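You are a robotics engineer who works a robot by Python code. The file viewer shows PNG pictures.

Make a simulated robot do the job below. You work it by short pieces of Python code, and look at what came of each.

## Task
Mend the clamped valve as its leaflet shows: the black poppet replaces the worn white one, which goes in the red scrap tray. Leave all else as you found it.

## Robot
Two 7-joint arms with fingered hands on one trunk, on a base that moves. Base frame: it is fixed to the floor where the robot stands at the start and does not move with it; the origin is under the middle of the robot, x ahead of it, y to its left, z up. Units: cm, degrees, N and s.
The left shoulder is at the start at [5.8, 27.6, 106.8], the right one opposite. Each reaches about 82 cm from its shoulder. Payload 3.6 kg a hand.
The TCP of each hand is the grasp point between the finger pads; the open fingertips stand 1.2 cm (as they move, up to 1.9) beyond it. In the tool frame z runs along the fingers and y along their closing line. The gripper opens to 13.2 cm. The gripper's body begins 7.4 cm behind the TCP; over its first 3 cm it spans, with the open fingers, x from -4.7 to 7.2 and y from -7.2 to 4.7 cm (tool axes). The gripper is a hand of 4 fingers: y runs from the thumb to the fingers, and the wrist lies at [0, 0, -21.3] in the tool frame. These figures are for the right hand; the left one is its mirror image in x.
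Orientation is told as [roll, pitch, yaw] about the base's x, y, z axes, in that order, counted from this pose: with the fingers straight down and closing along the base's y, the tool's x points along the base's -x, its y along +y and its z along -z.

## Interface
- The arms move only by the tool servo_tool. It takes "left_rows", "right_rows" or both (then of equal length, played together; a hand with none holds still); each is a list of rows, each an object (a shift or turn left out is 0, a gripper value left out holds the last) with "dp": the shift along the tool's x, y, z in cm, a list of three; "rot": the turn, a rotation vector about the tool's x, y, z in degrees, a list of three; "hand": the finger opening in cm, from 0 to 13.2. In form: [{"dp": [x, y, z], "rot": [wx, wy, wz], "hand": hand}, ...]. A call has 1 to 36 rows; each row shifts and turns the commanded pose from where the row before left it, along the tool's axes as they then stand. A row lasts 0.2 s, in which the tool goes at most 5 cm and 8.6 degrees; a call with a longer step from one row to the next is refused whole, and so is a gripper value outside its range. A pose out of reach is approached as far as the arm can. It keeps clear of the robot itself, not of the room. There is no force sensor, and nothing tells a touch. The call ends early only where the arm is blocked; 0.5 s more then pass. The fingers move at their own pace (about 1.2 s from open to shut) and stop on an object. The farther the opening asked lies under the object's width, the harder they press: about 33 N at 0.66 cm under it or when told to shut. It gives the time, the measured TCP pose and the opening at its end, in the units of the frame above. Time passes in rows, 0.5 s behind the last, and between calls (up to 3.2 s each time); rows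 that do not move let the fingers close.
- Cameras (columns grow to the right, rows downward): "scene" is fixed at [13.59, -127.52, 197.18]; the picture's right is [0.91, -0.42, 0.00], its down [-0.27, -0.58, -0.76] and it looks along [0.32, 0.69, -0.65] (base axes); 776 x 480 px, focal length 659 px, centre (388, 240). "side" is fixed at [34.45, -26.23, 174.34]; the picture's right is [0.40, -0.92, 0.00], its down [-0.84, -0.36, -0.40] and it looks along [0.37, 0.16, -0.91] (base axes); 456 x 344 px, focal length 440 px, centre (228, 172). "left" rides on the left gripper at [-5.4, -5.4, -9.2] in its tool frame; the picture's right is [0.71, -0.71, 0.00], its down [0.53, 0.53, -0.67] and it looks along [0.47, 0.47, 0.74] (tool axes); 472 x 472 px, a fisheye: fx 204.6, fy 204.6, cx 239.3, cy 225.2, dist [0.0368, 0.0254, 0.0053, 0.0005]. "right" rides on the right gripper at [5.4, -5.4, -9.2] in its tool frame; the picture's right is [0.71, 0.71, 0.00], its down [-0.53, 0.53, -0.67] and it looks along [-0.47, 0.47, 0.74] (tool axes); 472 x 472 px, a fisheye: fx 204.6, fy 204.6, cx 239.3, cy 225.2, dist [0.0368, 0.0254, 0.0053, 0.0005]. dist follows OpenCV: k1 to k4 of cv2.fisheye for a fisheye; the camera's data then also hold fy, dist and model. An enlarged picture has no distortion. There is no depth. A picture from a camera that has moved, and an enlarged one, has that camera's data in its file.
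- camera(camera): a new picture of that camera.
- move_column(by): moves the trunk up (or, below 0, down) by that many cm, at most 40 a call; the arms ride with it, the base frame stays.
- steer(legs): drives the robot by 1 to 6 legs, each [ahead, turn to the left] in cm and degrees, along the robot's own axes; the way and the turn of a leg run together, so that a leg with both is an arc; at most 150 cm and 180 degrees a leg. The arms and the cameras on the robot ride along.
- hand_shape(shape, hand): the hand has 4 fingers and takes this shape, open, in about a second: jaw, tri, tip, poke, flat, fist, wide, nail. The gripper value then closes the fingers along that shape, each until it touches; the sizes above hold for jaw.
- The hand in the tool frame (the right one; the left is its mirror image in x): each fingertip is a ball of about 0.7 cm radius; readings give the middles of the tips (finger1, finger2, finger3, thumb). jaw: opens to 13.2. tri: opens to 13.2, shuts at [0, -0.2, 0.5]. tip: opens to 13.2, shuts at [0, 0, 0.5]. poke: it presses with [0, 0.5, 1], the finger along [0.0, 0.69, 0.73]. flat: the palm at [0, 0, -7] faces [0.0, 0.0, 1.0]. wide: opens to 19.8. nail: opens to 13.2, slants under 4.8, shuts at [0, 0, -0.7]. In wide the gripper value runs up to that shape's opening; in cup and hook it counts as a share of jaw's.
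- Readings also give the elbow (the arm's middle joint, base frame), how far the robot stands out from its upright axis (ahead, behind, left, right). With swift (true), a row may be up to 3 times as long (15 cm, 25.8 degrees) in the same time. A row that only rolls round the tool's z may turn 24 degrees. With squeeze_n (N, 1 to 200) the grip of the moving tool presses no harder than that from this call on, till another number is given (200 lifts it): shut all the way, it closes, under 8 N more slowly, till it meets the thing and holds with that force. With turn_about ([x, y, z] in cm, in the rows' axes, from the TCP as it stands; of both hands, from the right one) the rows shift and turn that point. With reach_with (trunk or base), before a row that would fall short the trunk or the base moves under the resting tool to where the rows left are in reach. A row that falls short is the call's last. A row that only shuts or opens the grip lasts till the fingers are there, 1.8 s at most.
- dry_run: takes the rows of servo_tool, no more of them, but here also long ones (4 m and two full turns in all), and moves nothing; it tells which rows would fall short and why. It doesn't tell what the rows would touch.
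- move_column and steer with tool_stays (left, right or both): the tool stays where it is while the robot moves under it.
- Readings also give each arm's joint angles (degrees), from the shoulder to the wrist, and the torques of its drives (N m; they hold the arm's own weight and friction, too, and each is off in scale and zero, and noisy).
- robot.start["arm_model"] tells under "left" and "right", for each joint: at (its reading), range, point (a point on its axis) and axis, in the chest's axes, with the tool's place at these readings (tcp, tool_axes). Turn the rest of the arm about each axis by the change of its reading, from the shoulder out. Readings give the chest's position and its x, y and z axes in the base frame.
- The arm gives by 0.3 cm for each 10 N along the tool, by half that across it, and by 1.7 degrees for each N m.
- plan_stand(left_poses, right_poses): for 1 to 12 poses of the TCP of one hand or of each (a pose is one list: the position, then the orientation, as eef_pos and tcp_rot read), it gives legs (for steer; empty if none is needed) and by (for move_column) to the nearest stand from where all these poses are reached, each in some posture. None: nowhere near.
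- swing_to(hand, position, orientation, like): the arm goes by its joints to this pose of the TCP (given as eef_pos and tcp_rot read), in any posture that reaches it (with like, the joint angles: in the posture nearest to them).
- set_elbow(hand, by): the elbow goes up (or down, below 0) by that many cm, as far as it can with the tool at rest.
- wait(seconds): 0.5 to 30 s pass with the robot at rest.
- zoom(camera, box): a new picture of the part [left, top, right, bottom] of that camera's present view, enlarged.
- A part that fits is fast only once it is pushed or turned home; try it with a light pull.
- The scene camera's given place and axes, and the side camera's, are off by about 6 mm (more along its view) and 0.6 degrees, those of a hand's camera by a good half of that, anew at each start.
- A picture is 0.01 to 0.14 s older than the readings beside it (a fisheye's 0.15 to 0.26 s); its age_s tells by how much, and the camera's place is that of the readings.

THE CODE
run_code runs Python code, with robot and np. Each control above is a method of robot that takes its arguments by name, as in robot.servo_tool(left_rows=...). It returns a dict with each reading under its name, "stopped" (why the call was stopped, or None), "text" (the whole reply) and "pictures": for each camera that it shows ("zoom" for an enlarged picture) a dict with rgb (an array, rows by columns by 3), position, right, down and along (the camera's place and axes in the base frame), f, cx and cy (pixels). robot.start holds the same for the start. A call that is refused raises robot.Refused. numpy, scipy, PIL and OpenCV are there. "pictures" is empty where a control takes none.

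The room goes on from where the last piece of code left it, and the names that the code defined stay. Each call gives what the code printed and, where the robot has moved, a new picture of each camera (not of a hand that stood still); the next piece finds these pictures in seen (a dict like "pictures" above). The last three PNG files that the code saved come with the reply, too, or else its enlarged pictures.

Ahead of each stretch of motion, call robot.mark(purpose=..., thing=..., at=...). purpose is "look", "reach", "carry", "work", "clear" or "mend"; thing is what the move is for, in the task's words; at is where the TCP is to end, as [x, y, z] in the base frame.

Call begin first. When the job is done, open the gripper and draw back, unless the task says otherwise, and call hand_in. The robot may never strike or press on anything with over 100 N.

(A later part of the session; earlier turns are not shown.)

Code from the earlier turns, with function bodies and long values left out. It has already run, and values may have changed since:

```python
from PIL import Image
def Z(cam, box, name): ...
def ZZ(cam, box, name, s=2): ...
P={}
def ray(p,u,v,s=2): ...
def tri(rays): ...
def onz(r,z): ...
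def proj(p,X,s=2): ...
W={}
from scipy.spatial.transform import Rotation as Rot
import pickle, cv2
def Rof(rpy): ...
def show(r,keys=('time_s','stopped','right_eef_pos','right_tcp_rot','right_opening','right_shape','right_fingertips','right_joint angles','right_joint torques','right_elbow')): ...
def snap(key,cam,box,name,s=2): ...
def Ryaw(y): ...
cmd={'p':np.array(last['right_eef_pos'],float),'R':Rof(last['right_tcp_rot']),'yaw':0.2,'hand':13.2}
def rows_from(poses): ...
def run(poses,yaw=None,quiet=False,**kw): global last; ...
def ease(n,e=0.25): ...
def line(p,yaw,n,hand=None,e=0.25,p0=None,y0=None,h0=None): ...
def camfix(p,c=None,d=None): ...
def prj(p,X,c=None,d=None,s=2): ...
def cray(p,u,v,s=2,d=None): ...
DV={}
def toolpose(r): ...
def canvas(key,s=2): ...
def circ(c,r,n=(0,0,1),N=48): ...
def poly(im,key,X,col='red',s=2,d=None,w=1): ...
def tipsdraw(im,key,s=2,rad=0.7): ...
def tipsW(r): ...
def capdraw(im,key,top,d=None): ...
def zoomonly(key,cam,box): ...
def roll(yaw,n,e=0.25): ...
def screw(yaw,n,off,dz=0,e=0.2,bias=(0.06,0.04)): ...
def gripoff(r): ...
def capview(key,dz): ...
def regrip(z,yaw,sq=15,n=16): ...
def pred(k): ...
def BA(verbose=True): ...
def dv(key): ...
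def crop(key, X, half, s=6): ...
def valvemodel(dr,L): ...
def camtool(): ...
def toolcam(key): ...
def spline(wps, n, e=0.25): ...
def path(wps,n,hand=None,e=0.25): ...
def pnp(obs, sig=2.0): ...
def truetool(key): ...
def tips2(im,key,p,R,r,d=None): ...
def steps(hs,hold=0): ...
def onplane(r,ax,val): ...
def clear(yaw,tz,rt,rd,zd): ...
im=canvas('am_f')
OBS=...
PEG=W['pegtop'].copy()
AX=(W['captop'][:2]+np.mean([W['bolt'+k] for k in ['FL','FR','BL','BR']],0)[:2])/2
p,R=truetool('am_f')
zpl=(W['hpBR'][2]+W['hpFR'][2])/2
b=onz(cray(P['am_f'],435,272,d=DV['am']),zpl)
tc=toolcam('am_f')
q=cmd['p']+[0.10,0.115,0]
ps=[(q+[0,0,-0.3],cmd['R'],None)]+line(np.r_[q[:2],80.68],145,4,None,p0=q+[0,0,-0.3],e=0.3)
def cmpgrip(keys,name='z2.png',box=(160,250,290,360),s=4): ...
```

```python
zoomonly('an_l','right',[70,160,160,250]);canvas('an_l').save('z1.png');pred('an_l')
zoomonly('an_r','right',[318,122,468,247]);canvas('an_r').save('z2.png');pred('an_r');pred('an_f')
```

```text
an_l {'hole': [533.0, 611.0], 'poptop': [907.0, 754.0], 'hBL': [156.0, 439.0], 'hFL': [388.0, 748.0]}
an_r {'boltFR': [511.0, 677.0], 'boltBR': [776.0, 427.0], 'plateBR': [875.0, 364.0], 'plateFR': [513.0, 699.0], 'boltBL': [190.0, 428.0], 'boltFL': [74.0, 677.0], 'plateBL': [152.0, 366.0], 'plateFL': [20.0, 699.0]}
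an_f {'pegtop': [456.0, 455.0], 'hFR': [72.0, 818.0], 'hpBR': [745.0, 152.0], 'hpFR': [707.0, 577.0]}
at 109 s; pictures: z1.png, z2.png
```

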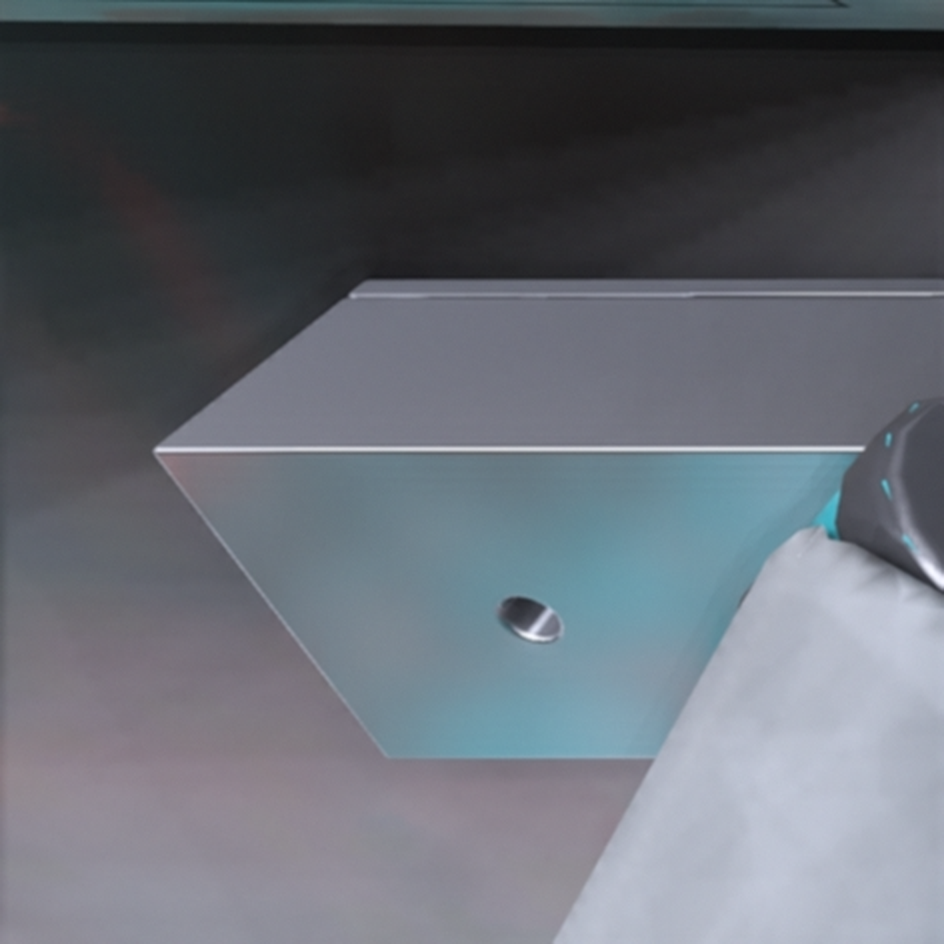

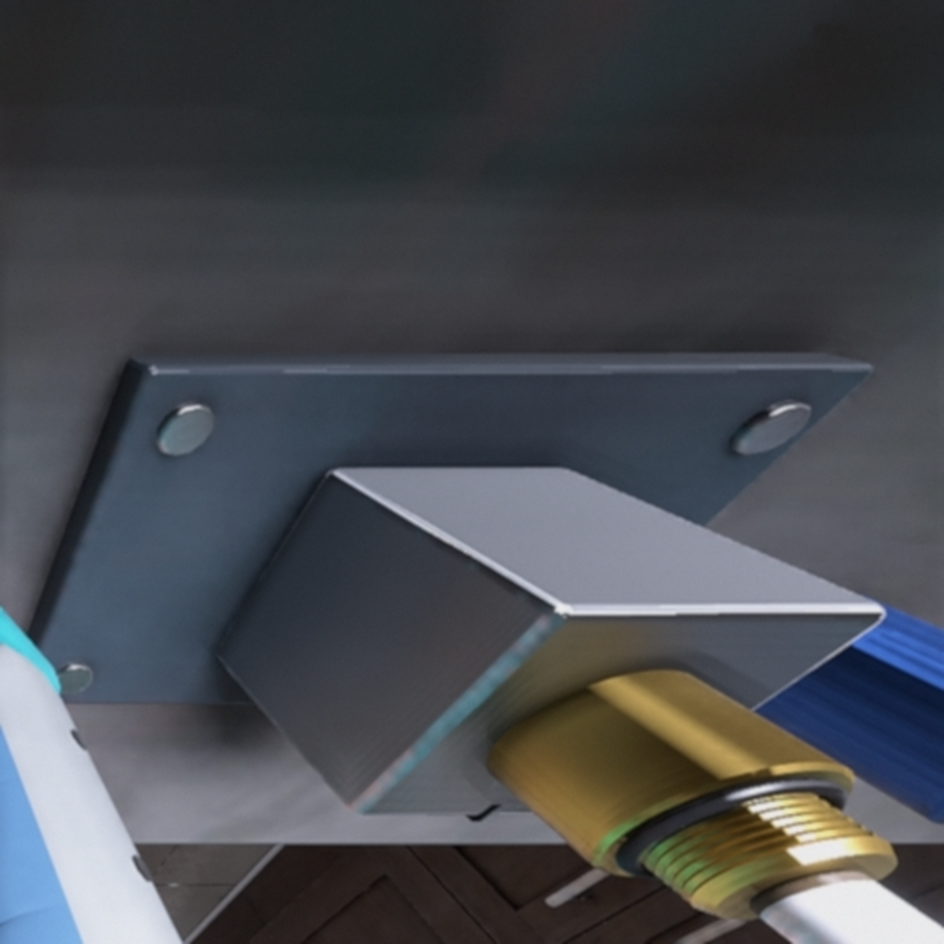

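```python
p,R=pnp([('an_f','hpBR',738,167),('an_l','hBL',155,451),('an_l','hFL',387,758),('an_l','hole',531,620),('an_r','boltBL',186,431),('an_r','boltBR',772,429),('an_r','boltFL',73,679),('an_r','plateBR',873,368)])
print('peg in tool',R.T@(PEG-p))
robot.mark(purpose='look',thing='spring over the peg',at=[70.8,-10.8,81.3])
r=run(line(cmd['p']+[0,0,0.6],145,2,None,e=0),quiet=True)
last=robot.set_elbow(hand='right',by=8);show(last)
zoomonly('ao_sc','scene',[362,236,420,286]);canvas('ao_sc').save('z3.png')
zoomonly('ao_f','right',[195,160,285,250]);canvas('ao_f').save('z1.png')
```

```text
pnp an [ 0.07 -0.04 -0.03  0.02 -0.05 -0.09] sd [0.02 0.02 0.01 0.06 0.1  0.04] res px [ 0.4 -2.  -0.4  0.4  0.3 -0.7 -0.1  0.9  0.6  1.   1.2  1.2 -0.5  1.4 -1.5 -0. ]
true tool [ 70.89 -10.8   80.6 ] [-0.07 -0.2  -0.49] minus cmd [ 0.07  0.01 -0.08]
peg in tool [-0.14  0.2   1.39]
time_s : 111.0
stopped : None
right_eef_pos : [70.91, -10.74, 81.04]
right_tcp_rot : [0.0, -0.1, 145.1]
right_opening : 0.43
right_shape : jaw
right_fingertips : [[0.92, -0.01, 0.52], [-0.01, 0.88, 0.44], [-0.91, 0.0, 0.43], [0.04, -0.78, 0.46]]
right_joint angles : [87.5, 32.5, -104.0, 89.4, 91.3, -58.4, -161.4]
right_joint torques : [14.53, 6.37, 4.84, -0.76, -0.02, -0.03, -0.21]
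right_elbow : [60.85, -33.33, 117.57]
at 111 s; pictures: scene, right, side, z3.png, z1.png
```

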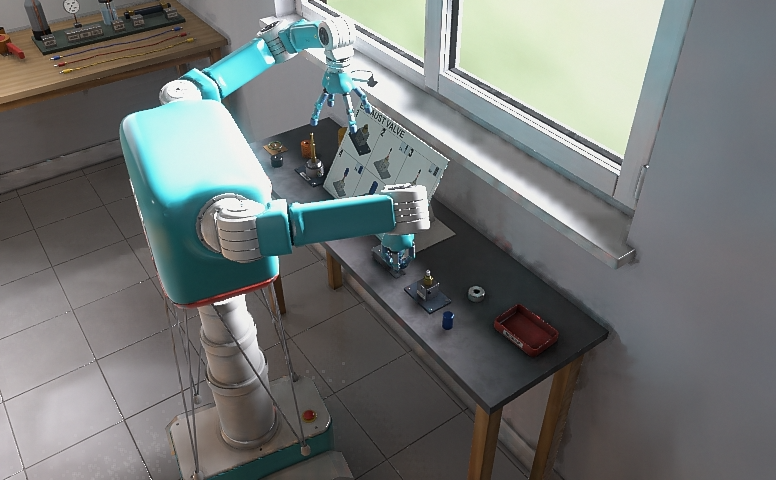

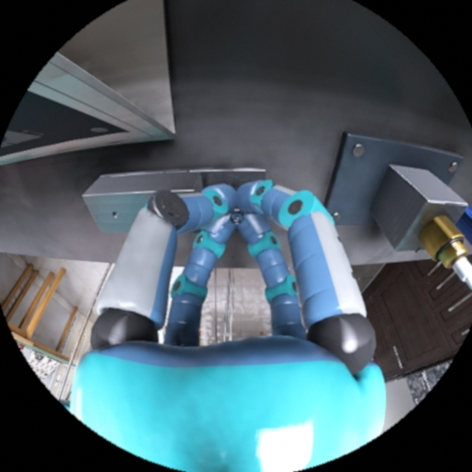

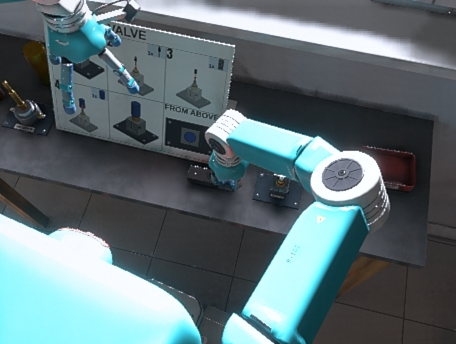

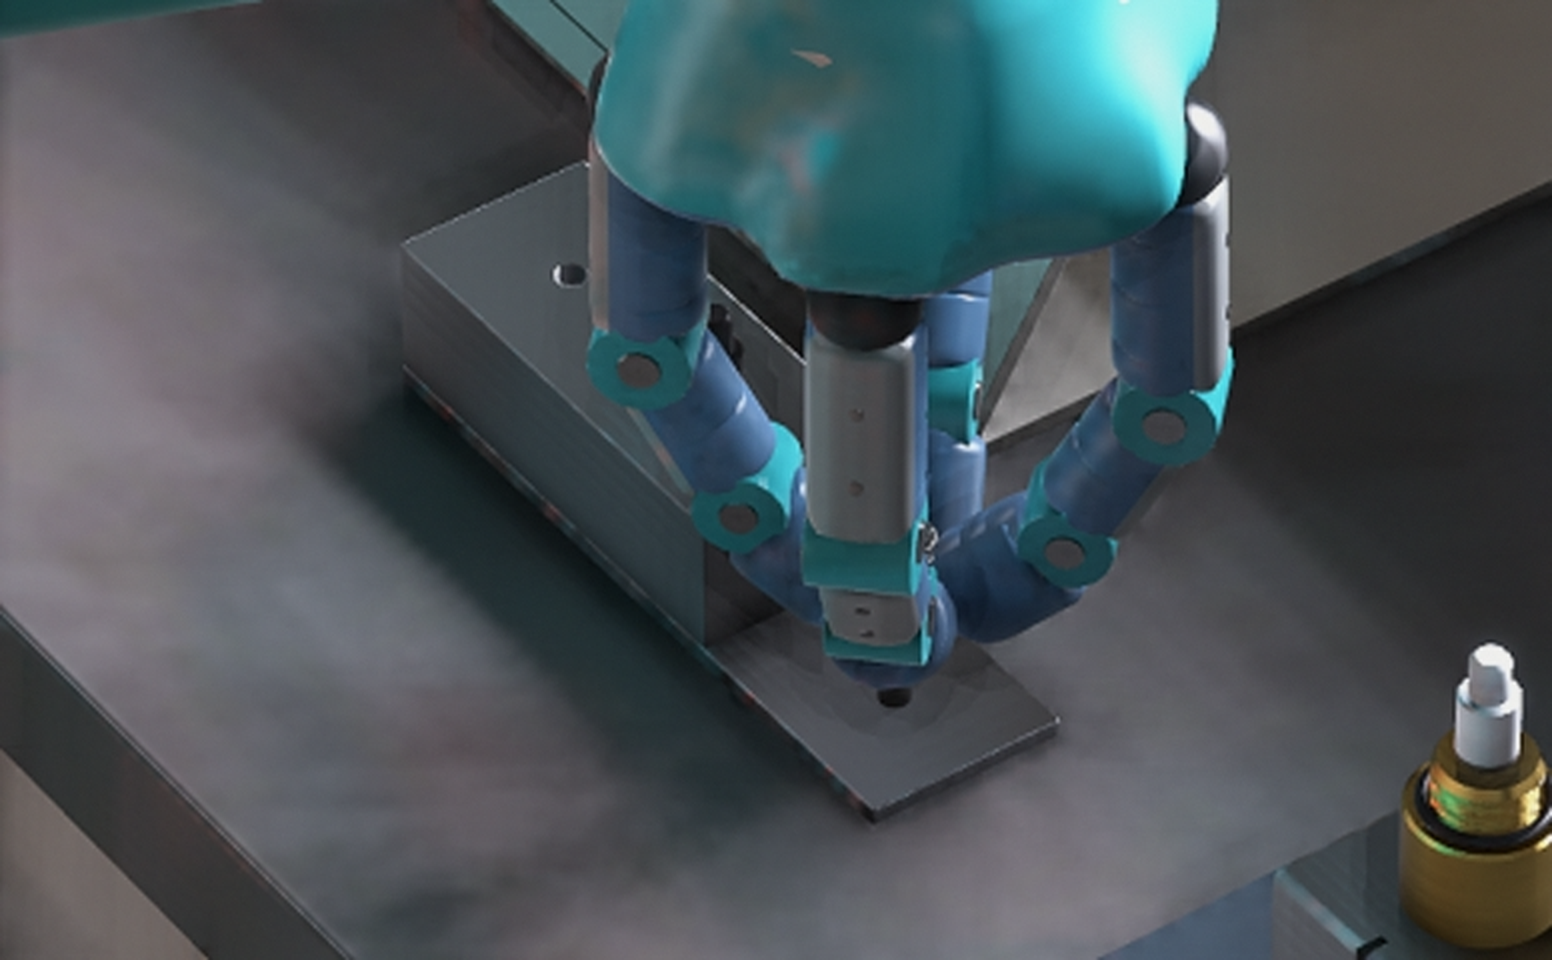

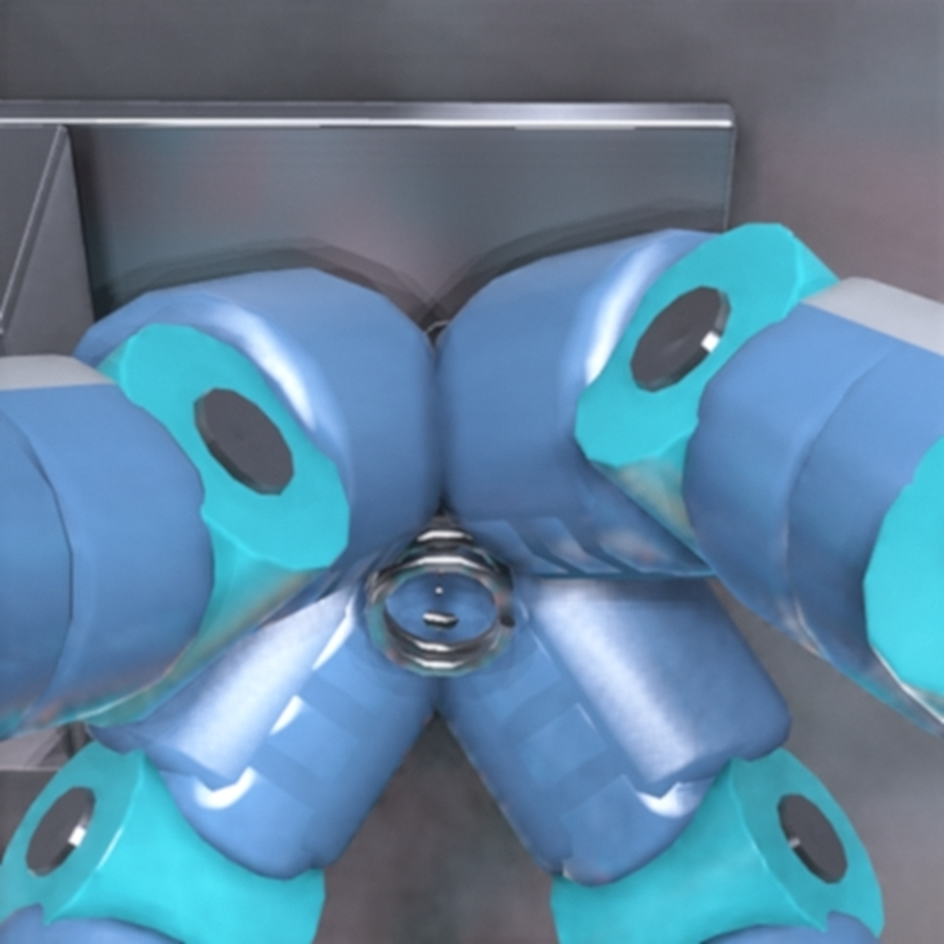

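```python
zoomonly('ao_l','right',[70,160,160,250]);zoomonly('ao_r','right',[318,122,468,247])
def track(k0,k1,uv,name,half=22,search=30):
    # find in picture k1 the feature seen at uv (2x px) in k0, by warping k0 with the plane through the 3D point
    X=W[name];n=np.array([0,0,1.]);e1=np.array([1.,0,0]);e2=np.array([0,1.,0])
    Q=np.array([X,X+e1,X+e2,X+e1+e2])
    a=prj(P[k0],Q,d=dv(k0),s=1);a+=((np.array(uv)+0.5)/2-0.5)-a[0]
    b=prj(P[k1],Q,s=1)
    H=cv2.getPerspectiveTransform(a.astype(np.float32),b.astype(np.float32))
    g0=cv2.warpPerspective(cv2.cvtColor(P[k0]['rgb'],cv2.COLOR_RGB2GRAY),H,(472,472),flags=cv2.INTER_CUBIC).astype(np.float32)
    g1=cv2.cvtColor(P[k1]['rgb'],cv2.COLOR_RGB2GRAY).astype(np.float32)
    pad=60;g0=cv2.copyMakeBorder(g0,pad,pad,pad,pad,cv2.BORDER_REPLICATE);g1=cv2.copyMakeBorder(g1,pad,pad,pad,pad,cv2.BORDER_REPLICATE)
    u,v=np.round(b[0]).astype(int)+pad
    t=g0[v-half:v+half+1,u-half:u+half+1];g=g1[v-half-search:v+half+search+1,u-half-search:u+half+search+1]
    m=cv2.matchTemplate(g,t,cv2.TM_CCOEFF_NORMED);y,x=np.unravel_index(m[1:-1,1:-1].argmax(),m[1:-1,1:-1].shape);y+=1;x+=1
    dx=(m[y,x-1]-m[y,x+1])/(2*(m[y,x-1]-2*m[y,x]+m[y,x+1]));dy=(m[y-1,x]-m[y+1,x])/(2*(m[y-1,x]-2*m[y,x]+m[y+1,x]))
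    q=b[0]+[x+dx-search,y+dy-search]
    return (q+0.5)*2-0.5,m[y,x]
PEGREF=[('an_f','hpBR',738,167),('an_l','hBL',155,451),('an_l','hFL',387,758),('an_l','hole',531,620),('an_r','boltBL',186,431),('an_r','boltBR',772,429),('an_r','plateBR',873,368)]
def autopnp(view,ref,half=14,search=18):
    obs=[]
    for k,n,u,v in ref:
        k1=view+'_'+k.split('_')[1]
        try: q,c=track(k,k1,(u,v),n,half,search)
        except Exception as e: print(n,'fail');continue
        if c>0.75: obs.append((k1,n,q[0],q[1]))
        else: print('drop',n,c)
    return pnp(obs)
p,R=autopnp('ao',PEGREF);print('peg in tool',R.T@(PEG-p))
# cross-check: hub midpoints in the scene picture
for uv,zt in [((901,534),-1.15)]:
    o,d=cray(P['ao_sc'],*uv);X=onz((o,d),p[2]-zt);print('hub mid in tool',R.T@(X-p))
print('peg base in scene',onz(cray(P['ao_sc'],894,696),78.42),PEG)
```

```text
pnp ao [ 0.   -0.11  0.03 -0.04 -0.01 -0.12] sd [0.02 0.02 0.01 0.06 0.1  0.04] res px [ 0.8 -1.4 -0.6  0.6  0.1 -1.1  0.1  0.9  0.7  1.3  0.9  1.6 -1.3  0.2]
true tool [ 70.85 -10.8   81.06] [-0.17  0.02 -0.09] minus cmd [ 0.03  0.01 -0.22]
peg in tool [-0.11  0.18  1.85]
hub mid in tool [ 0.11  1.   -1.15]
peg base in scene [ 70.67 -10.85  78.42] [ 70.67 -10.89  79.21]
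at 111 s; pictures: 204_zoom.png, 205_zoom.png
```

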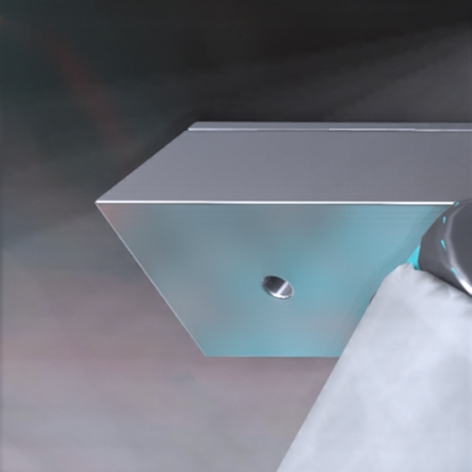

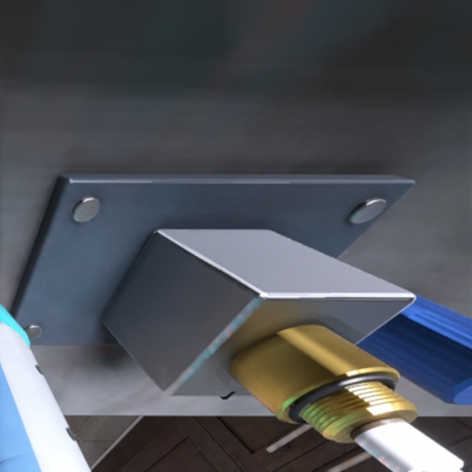

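```python
robot.mark(purpose='carry',thing='spring',at=[70.7,-10.86,80.35])
def pegview(view):
    zoomonly(view+'_f','right',[195,160,285,250]);zoomonly(view+'_l','right',[70,160,160,250]);zoomonly(view+'_r','right',[318,122,468,247])
    p,R=autopnp(view,PEGREF);print('peg in tool',R.T@(PEG-p));return p,R
r=run(line(cmd['p']+[-0.15,-0.06,-0.15],145,2,None,e=0))
p,R=pegview('ap');cmpgrip(['ao_f','ap_f'])
```

```text
time_s : 111.9
stopped : None
right_eef_pos : [70.69, -10.97, 80.98]
right_tcp_rot : [-0.1, 0.0, 145.1]
right_opening : 0.4
right_shape : jaw
right_fingertips : [[0.92, -0.01, 0.52], [-0.01, 0.88, 0.44], [-0.91, 0.0, 0.43], [0.04, -0.78, 0.46]]
right_joint angles : [87.3, 32.7, -104.1, 90.0, 90.8, -58.3, -161.0]
right_joint torques : [13.98, 6.45, 4.66, -1.07, 0.0, 0.11, -0.2]
right_elbow : [60.8, -33.4, 117.79]
cmd [ 70.67 -10.87  81.13] 145 err [ 0.02 -0.1  -0.15] [ 0.08 -0.06  0.1 ]
pnp ap [-0.01  0.05 -0.03 -0.03 -0.05 -0.08] sd [0.02 0.02 0.01 0.06 0.1  0.04] res px [-0.6 -1.1 -0.5  0.3  1.  -1.  -0.2  0.7  0.1  1.3  1.   1.1 -0.5  0.3]
true tool [ 70.68 -10.91  80.92] [-0.07 -0.08 -0.06] minus cmd [ 0.01 -0.04 -0.21]
peg in tool [-0.03 -0.02  1.71]
ap_f shift px(2x) 0 -2 0.95065707
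at 112 s; pictures: scene, side, z2.png
```

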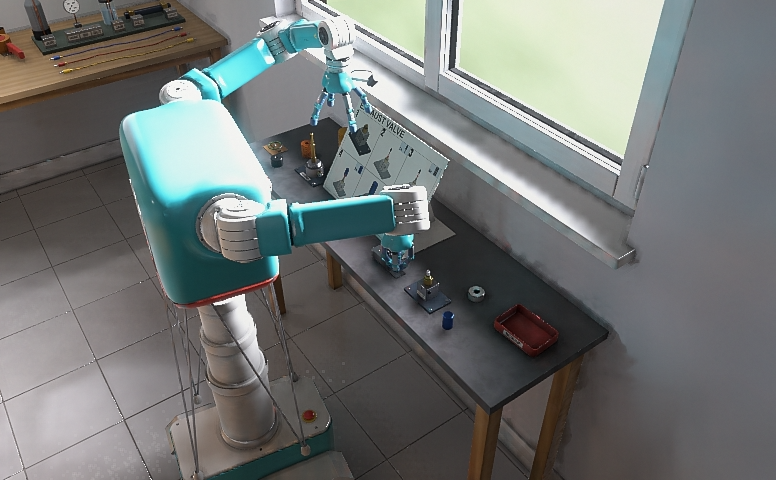

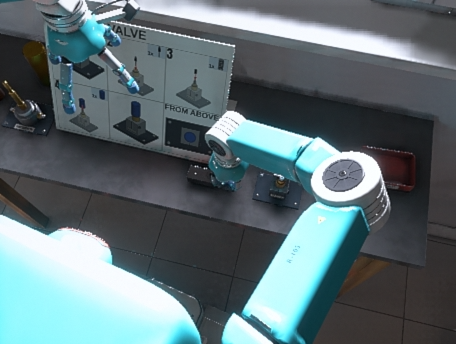

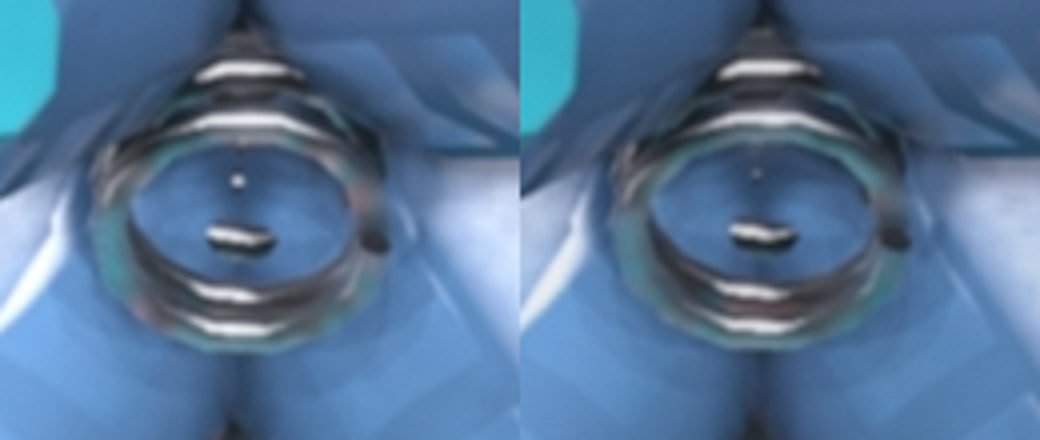

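```python
r=run(line(cmd['p']+[0.01,0.03,-0.55],145,3,None,e=0))
p,R=pegview('aq');cmpgrip(['ap_f','aq_f'])
```

```text
time_s : 113.0
stopped : None
right_eef_pos : [70.71, -10.9, 80.42]
right_tcp_rot : [-0.1, 0.0, 145.1]
right_opening : 0.42
right_shape : jaw
right_fingertips : [[0.92, -0.01, 0.52], [0.02, 0.83, 0.64], [-0.91, 0.0, 0.43], [0.04, -0.78, 0.46]]
right_joint angles : [88.7, 32.5, -105.6, 90.1, 92.1, -57.2, -160.9]
right_joint torques : [14.06, 5.9, 4.62, -1.39, -0.1, 0.15, -0.21]
right_elbow : [61.39, -33.27, 117.65]
cmd [ 70.68 -10.84  80.58] 145 err [ 0.03 -0.06 -0.16] [ 0.08 -0.06  0.1 ]
pnp aq [-0.01  0.01 -0.05 -0.05 -0.05 -0.14] sd [0.02 0.02 0.01 0.06 0.1  0.04] res px [ 0.  -1.4 -0.2  0.4  0.5 -1.  -0.4  0.6 -0.3  1.5  1.   1.8 -0.7  0.1]
true tool [ 70.72 -10.85  80.41] [-0.05 -0.11 -0.07] minus cmd [ 0.04 -0.01 -0.17]
peg in tool [-0.03  0.06  1.2 ]
aq_f shift px(2x) 0 0 0.88087404
at 113 s; pictures: scene, right, side, z2.png
```

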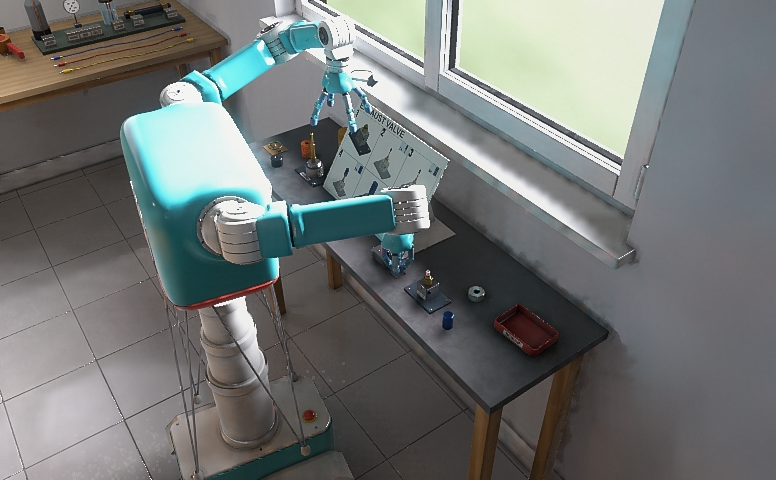

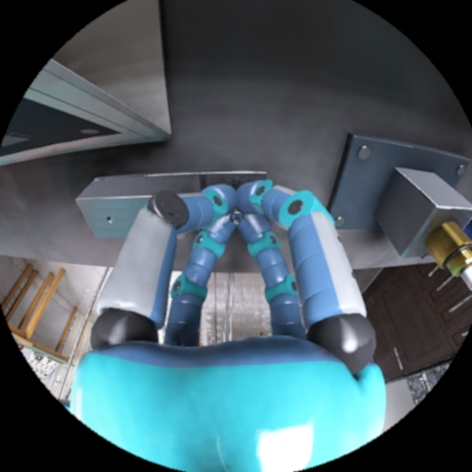

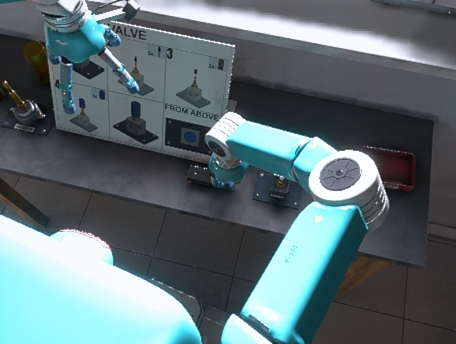

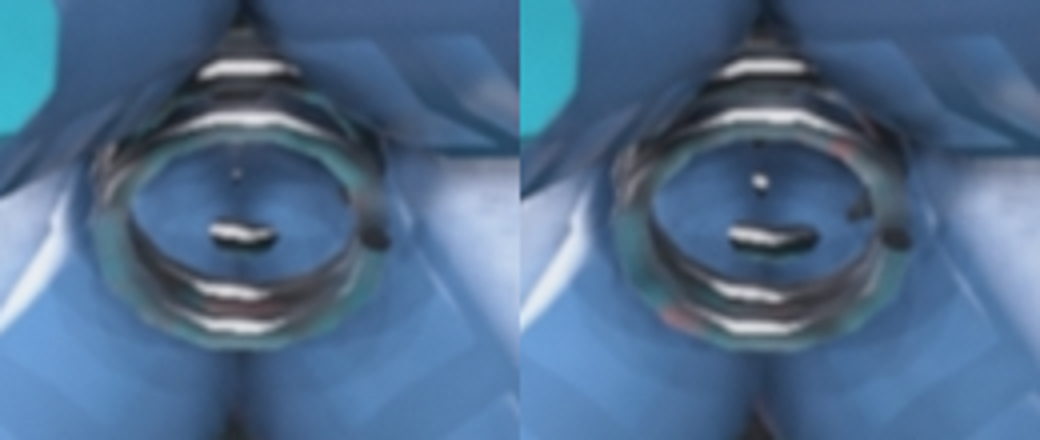

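```python
ps=line(cmd['p']+[0,0,-0.15],145,1,None,e=0)
ps+=[(ps[-1][0],ps[-1][1],1.4)]*4
r=run(ps)
p,R=pegview('ar');canvas('ar_f').save('z1.png')
zoomonly('ar_sc','scene',[362,236,420,286]);canvas('ar_sc').save('z3.png')
```

```text
time_s : 114.8
stopped : None
right_eef_pos : [70.79, -10.91, 80.34]
right_tcp_rot : [-0.1, -0.1, 145.1]
right_opening : 1.25
right_shape : jaw
right_fingertips : [[1.36, 0.01, 0.62], [-0.04, 1.41, 0.62], [-1.4, 0.03, 0.49], [0.03, -1.36, 0.53]]
right_joint angles : [88.5, 32.6, -105.6, 90.1, 91.9, -57.0, -161.0]
right_joint torques : [13.55, 4.92, 5.07, -1.08, 0.13, 0.49, -0.16]
right_elbow : [61.05, -33.32, 117.33]
cmd [ 70.68 -10.84  80.43] 145 err [ 0.11 -0.07 -0.09] [0.14 0.02 0.1 ]
drop hpBR 0.6705249
pnp ar [-0.01 -0.07 -0.13 -0.05 -0.05 -0.12] sd [0.02 0.03 0.01 0.07 0.11 0.05] res px [-0.3  0.1  0.3 -1.5  0.3  0.3  1.1  0.9  1.   0.7 -1.5 -0.4]
true tool [ 70.65 -10.94  80.31] [-0.07 -0.07 -0.  ] minus cmd [-0.03 -0.1  -0.12]
peg in tool [-0.02 -0.05  1.1 ]
at 115 s; pictures: scene, right, side, z1.png, z3.png
```

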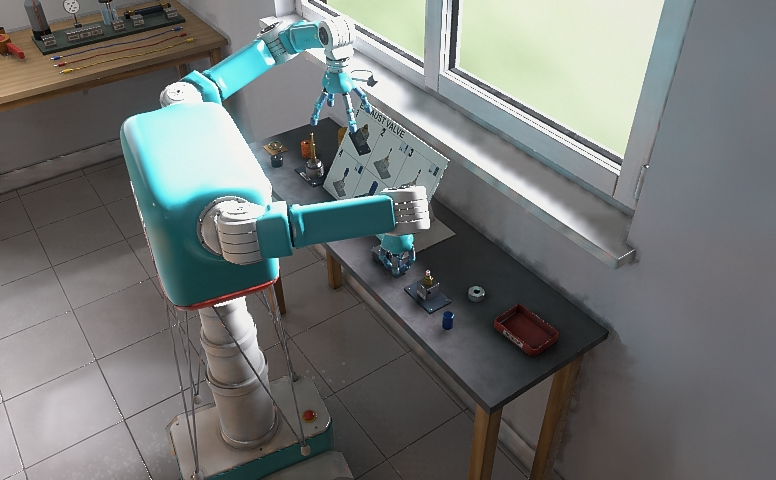

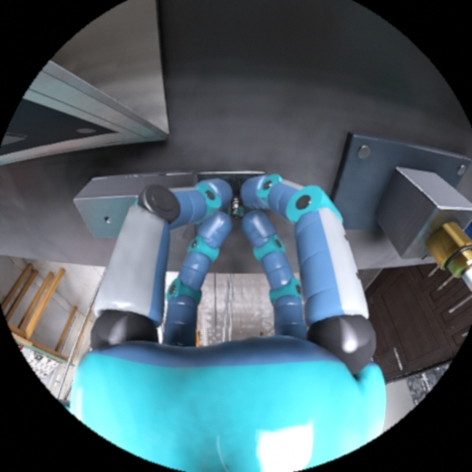

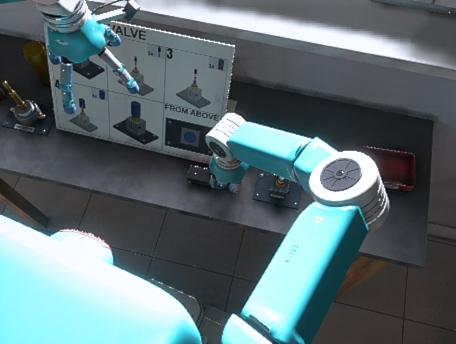

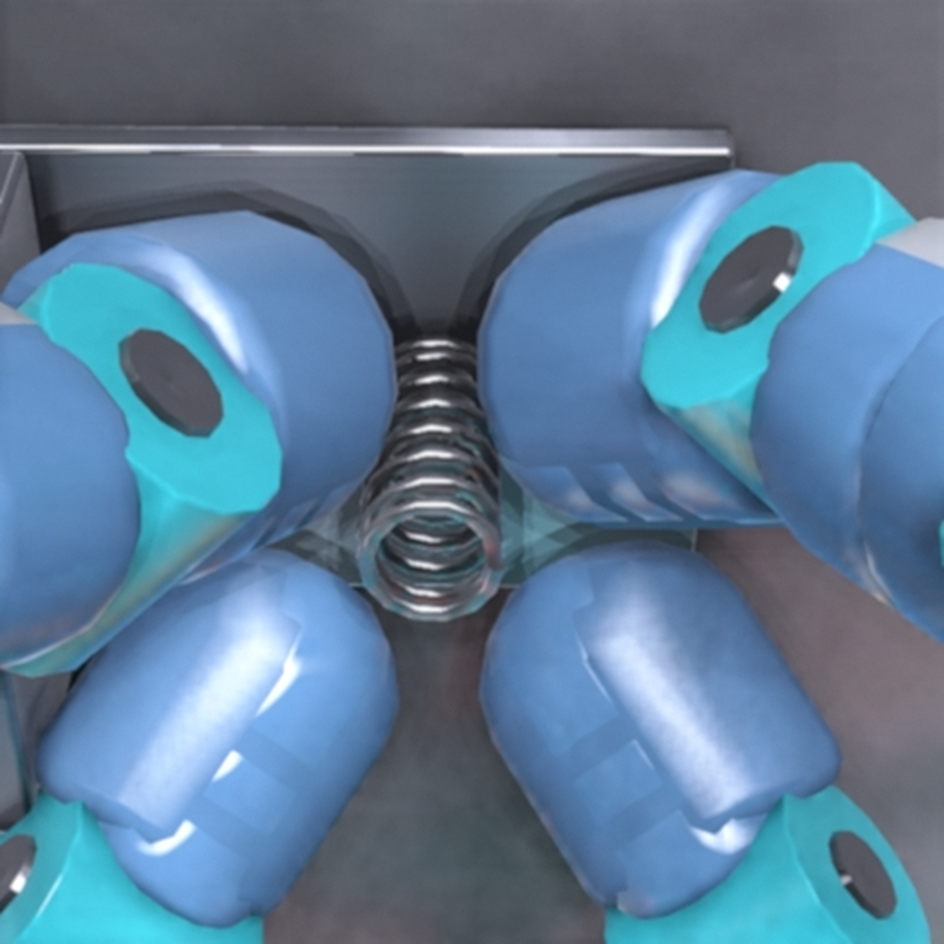

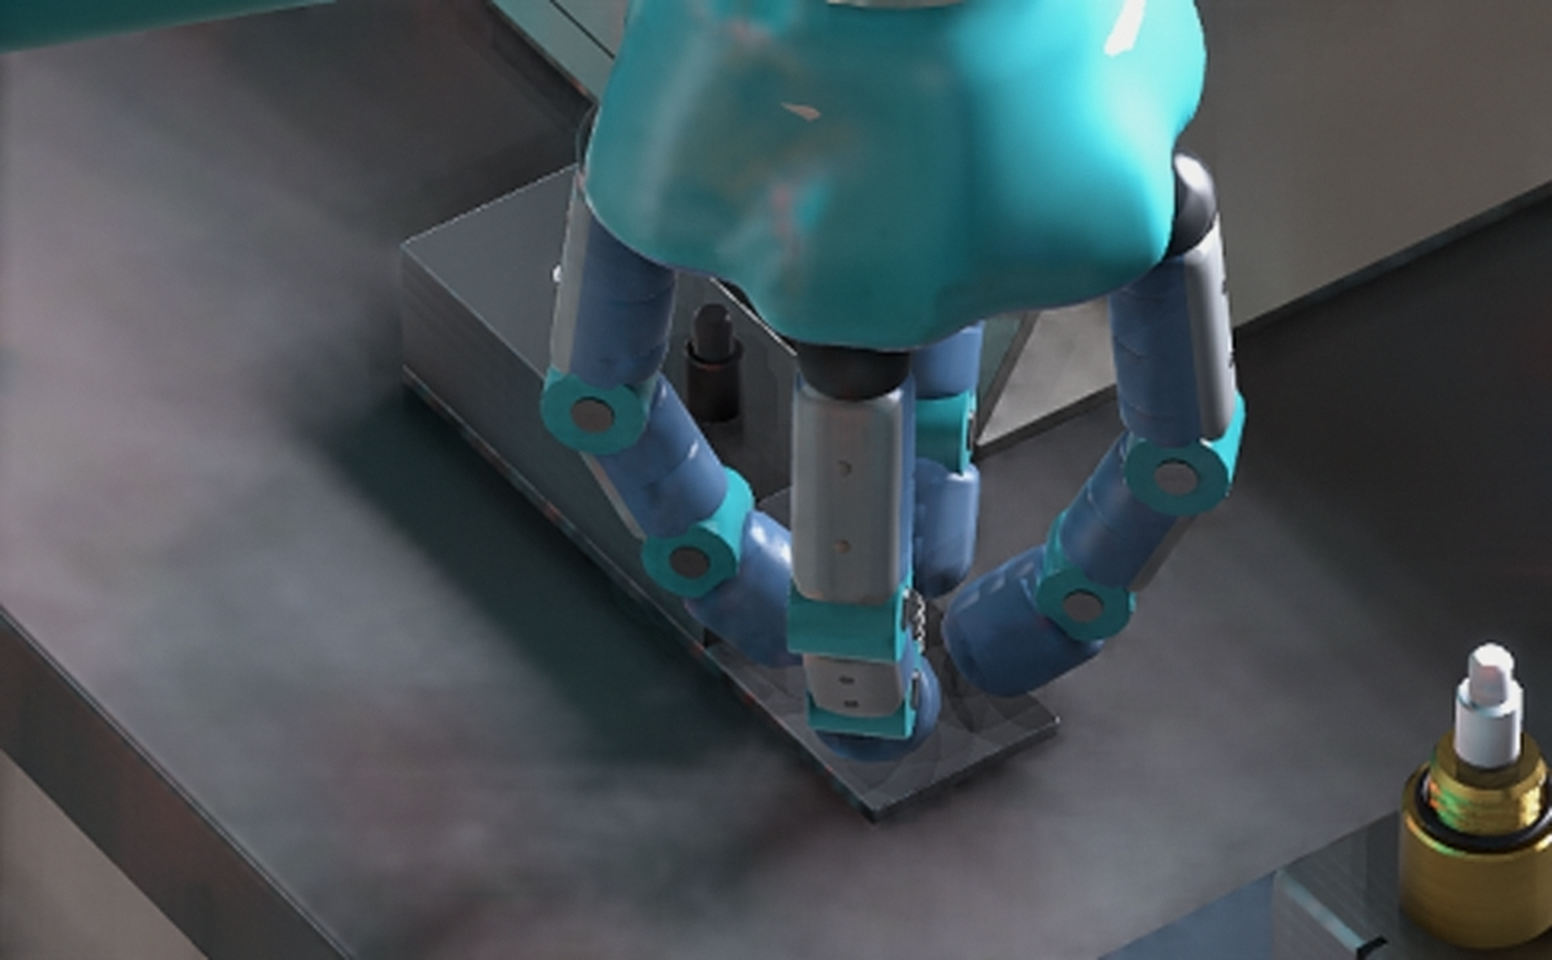

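```python
PEGcmd=cmd['p'].copy()
robot.mark(purpose='clear',thing='spring',at=[70.7,-10.9,83.5])
up=line(cmd['p']+[0,-0.03,2.6],145,3,None,e=0.0)
up=[(cmd['p']+[0,-0.05,0.5],cmd['R'],None),(cmd['p']+[0,-0.05,1.5],cmd['R'],None),(cmd['p']+[0,-0.05,3.0],cmd['R'],None)]
r=run(up,quiet=True,squeeze_n=200)
robot.mark(purpose='reach',thing='white poppet',at=[73.66,-22.24,86.9])
ps=path([[71.2,-13,88.5,135],[73.0,-19.8,90.8,115],[73.66,-22.24,89.5,106],[73.66,-22.24,87.05,105]],13,hand=None,e=0.2)
ps=[(p_,R_,2.2) for p_,R_,h in ps]
print(robot.dry_run(right_rows=rows_from(ps))['text'])
r=run(ps,yaw=105)
zoomonly('as_f','right',[195,160,285,250]);canvas('as_f').save('z1.png')
zoomonly('as_v','right',[165,95,320,220]);canvas('as_v').save('z2.png');pred('as_v')
zoomonly('as_sc','scene',[385,240,465,304]);canvas('as_sc').save('z3.png')
```

```text
every row is in reach
right fingertips at the last pose, as now bent (base frame): [[73.9, -23.5, 86.3], [72.3, -22.6, 86.3], [73.3, -20.9, 86.3], [75.0, -21.9, 86.4]]
time_s : 118.9
stopped : None
right_eef_pos : [73.58, -22.26, 86.86]
right_tcp_rot : [0.0, 0.1, 104.9]
right_opening : 2.06
right_shape : jaw
right_fingertips : [[1.8, 0.04, 0.63], [0.02, 1.79, 0.56], [-1.73, -0.06, 0.61], [0.05, -1.77, 0.48]]
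right_joint angles : [92.0, 51.0, -106.2, 95.2, 98.3, -59.4, -136.5]
right_joint torques : [13.83, 6.17, 4.74, -1.6, 0.01, 0.0, -0.24]
right_elbow : [58.04, -41.85, 122.73]
cmd [ 73.66 -22.24  87.05] 105 err [-0.08 -0.02 -0.19] [-0.1  -0.03 -0.1 ]
as_v {'boltFR': [775.0, 469.0], 'boltBR': [585.0, 163.0], 'plateBR': [599.0, 47.0], 'plateFR': [844.0, 470.0], 'pegtop': [56.0, 902.0], 'hpBR': [53.0, 793.0], 'hpFR': [173.0, 882.0], 'boltBL': [137.0, 582.0], 'boltFL': [349.0, 774.0], 'plateBL': [71.0, 568.0], 'plateFL': [348.0, 814.0]}
at 119 s; pictures: scene, right, side, z1.png, z2.png, z3.png
```

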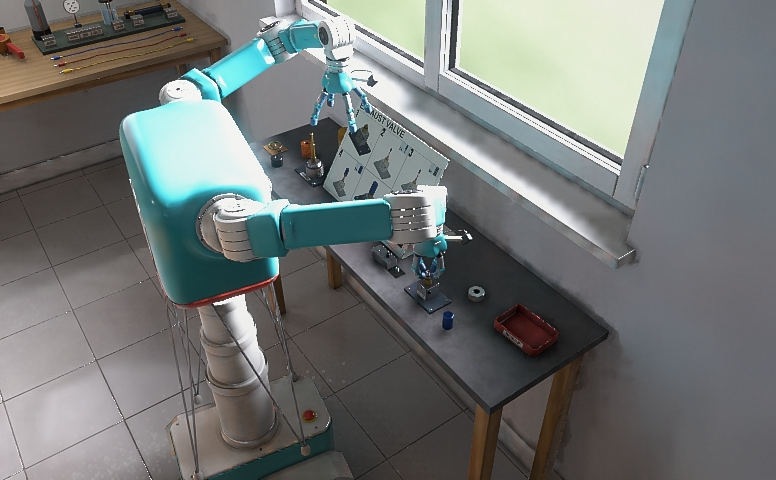

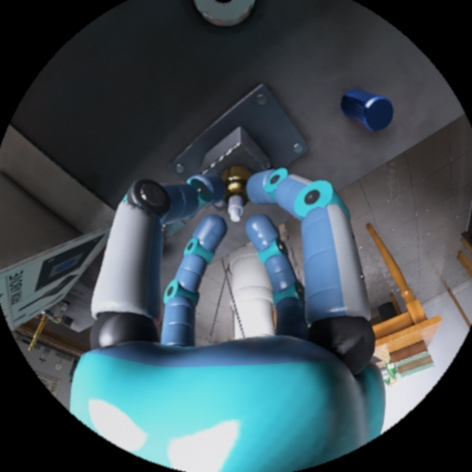

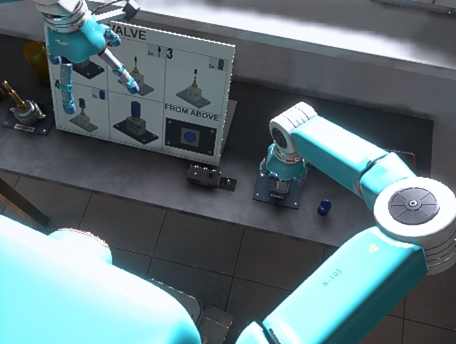

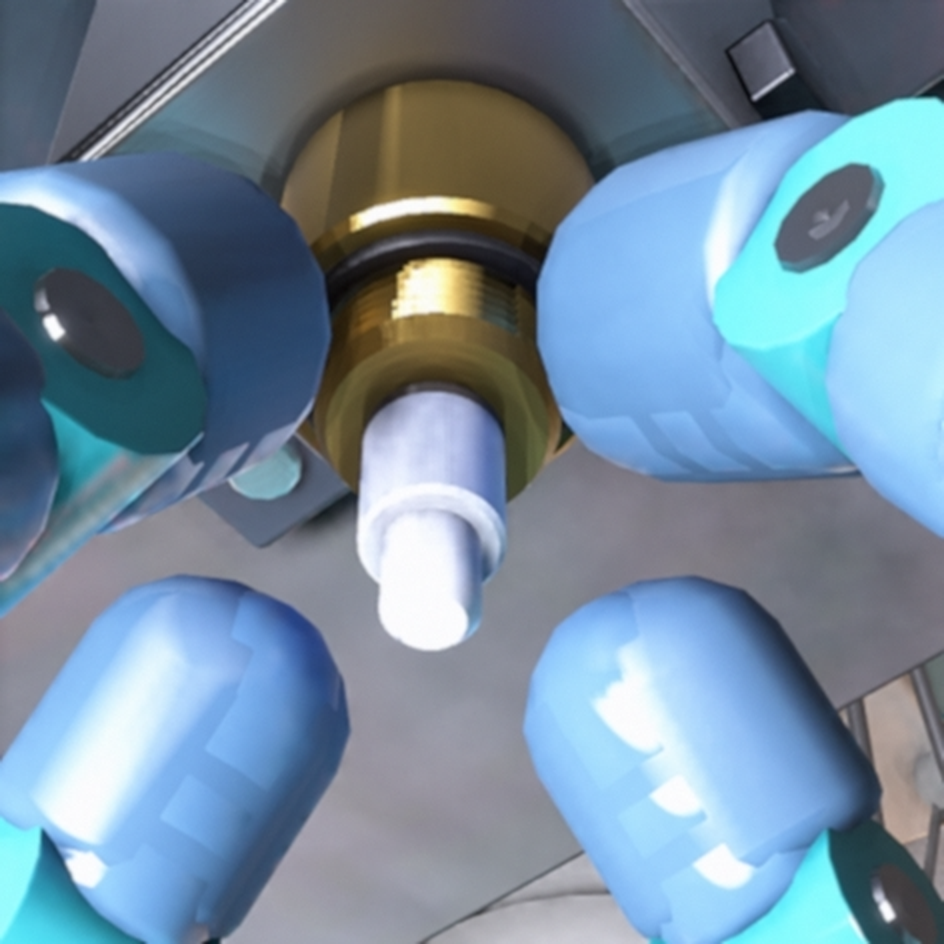

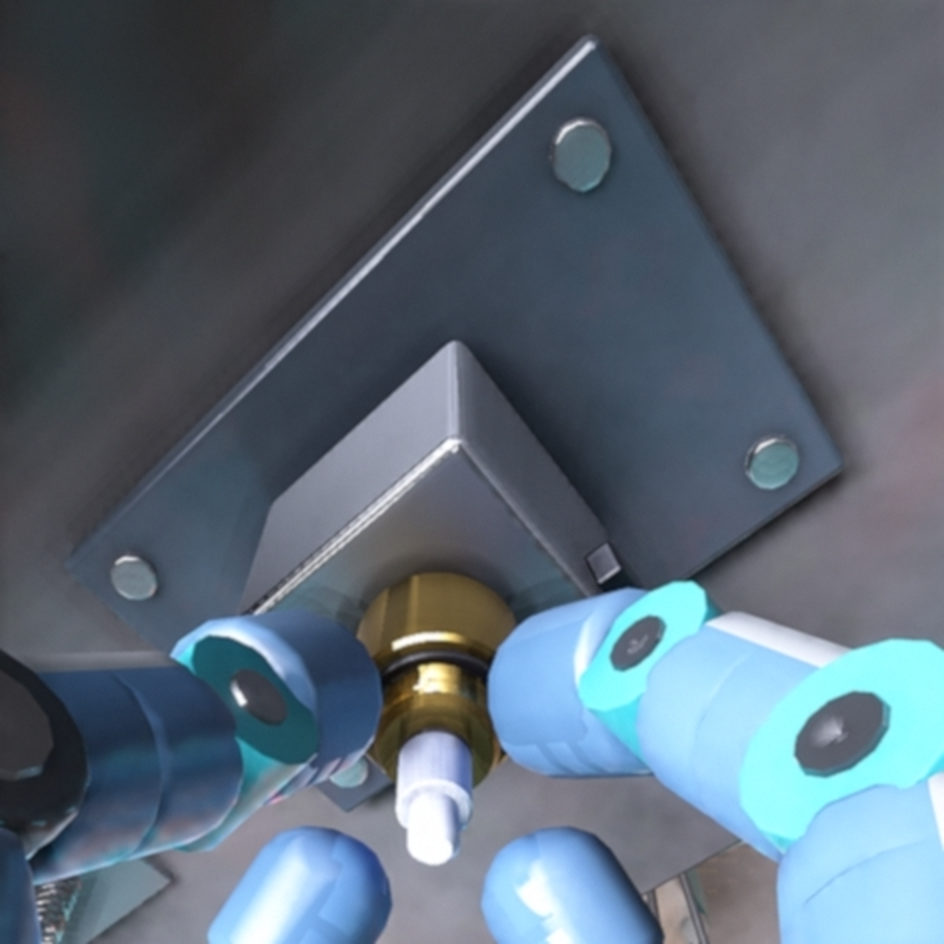

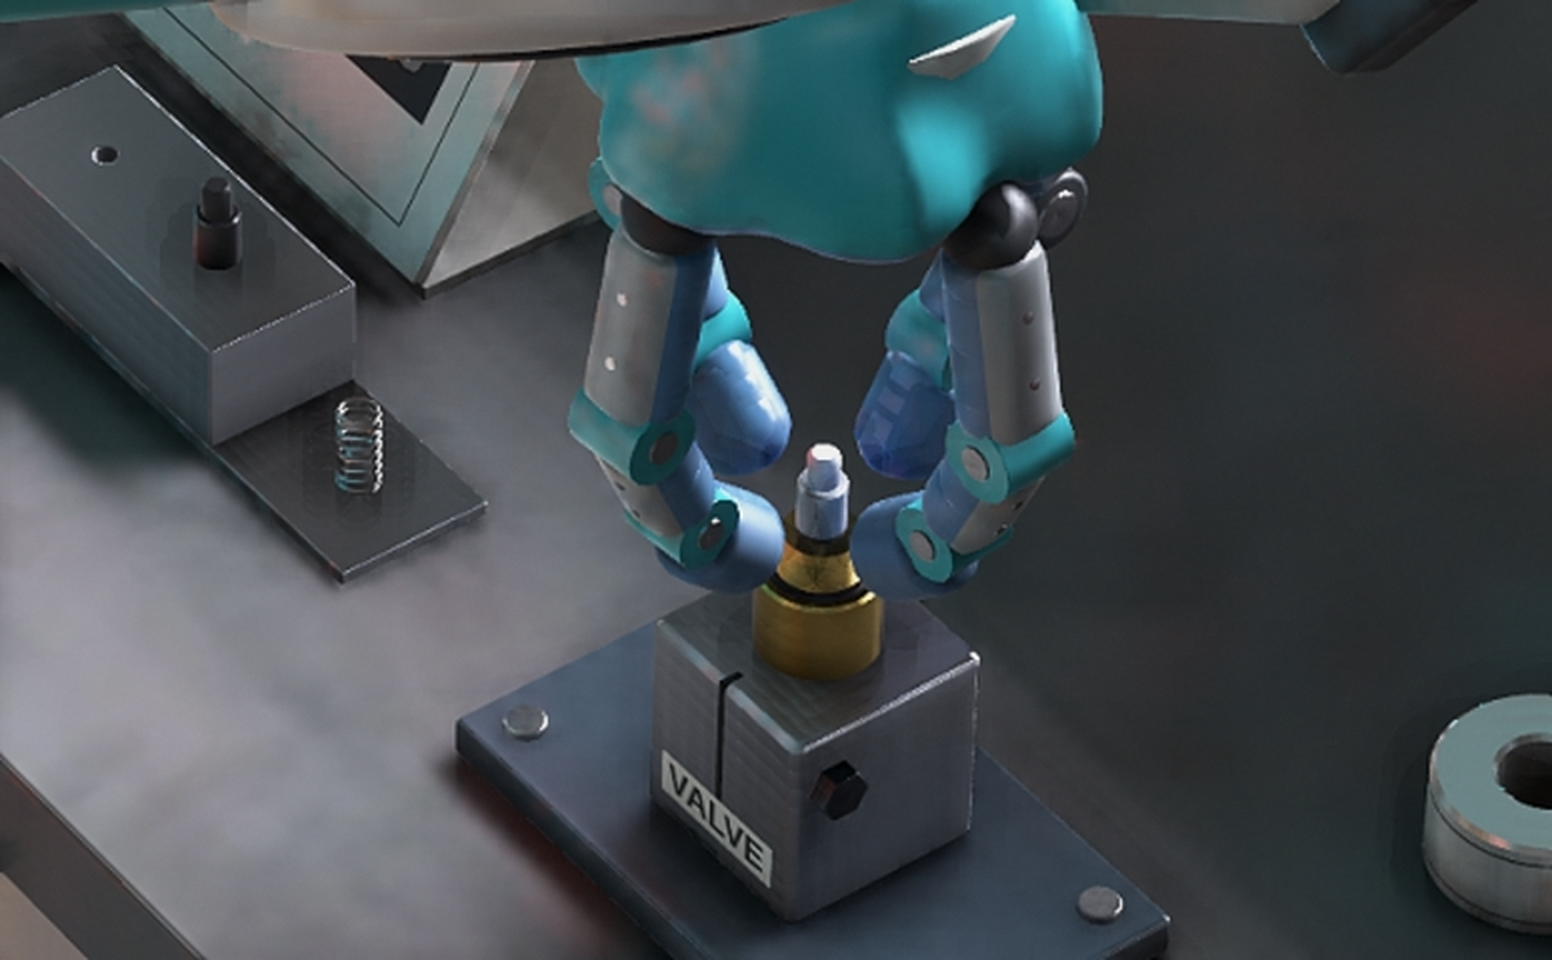

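```python
VREF=[('as_v','boltFR',771,463),('as_v','boltBR',581,158),('as_v','boltBL',134,578),('as_v','plateBR',592,41),('as_v','plateFR',842,467)]
p,R=pnp(VREF+[('as_f','boltFL',265,470)])
print('axis in tool at head',R.T@(np.r_[AX,86.35]-p))
im=canvas('as_f')
L=[(83.15,1.1,'lime'),(84.8,1.1,'lime'),(85.6,0.65,'cyan'),(85.72,0.42,'red'),(86.62,0.42,'red'),(87.24,0.22,'yellow')]
for z,rr,c in L: poly(im,'as_f',circ(np.r_[AX,z],rr),c,d=DV['as'])
im.save('z1.png')
zoomonly('as_s6','scene',[408,255,448,290]);im,dr=crop('as_s6',np.r_[AX,85.8],100,4);valvemodel(dr,L);im.save('z2.png')
```

```text
pnp as [-0.05 -0.02  0.03 -0.04  0.03 -0.16] sd [0.03 0.03 0.03 0.1  0.1  0.08] res px [ 1.5  1.7 -0.2  0.4  0.6  1.6  3.   0.9  0.2 -1.7 -3.3 -1.6]
true tool [ 73.62 -22.26  86.95] [-0.13 -0.1  -0.24] minus cmd [-0.04 -0.02 -0.1 ]
axis in tool at head [-0.01 -0.04  0.6 ]
at 119 s; pictures: z1.png, z2.png
```

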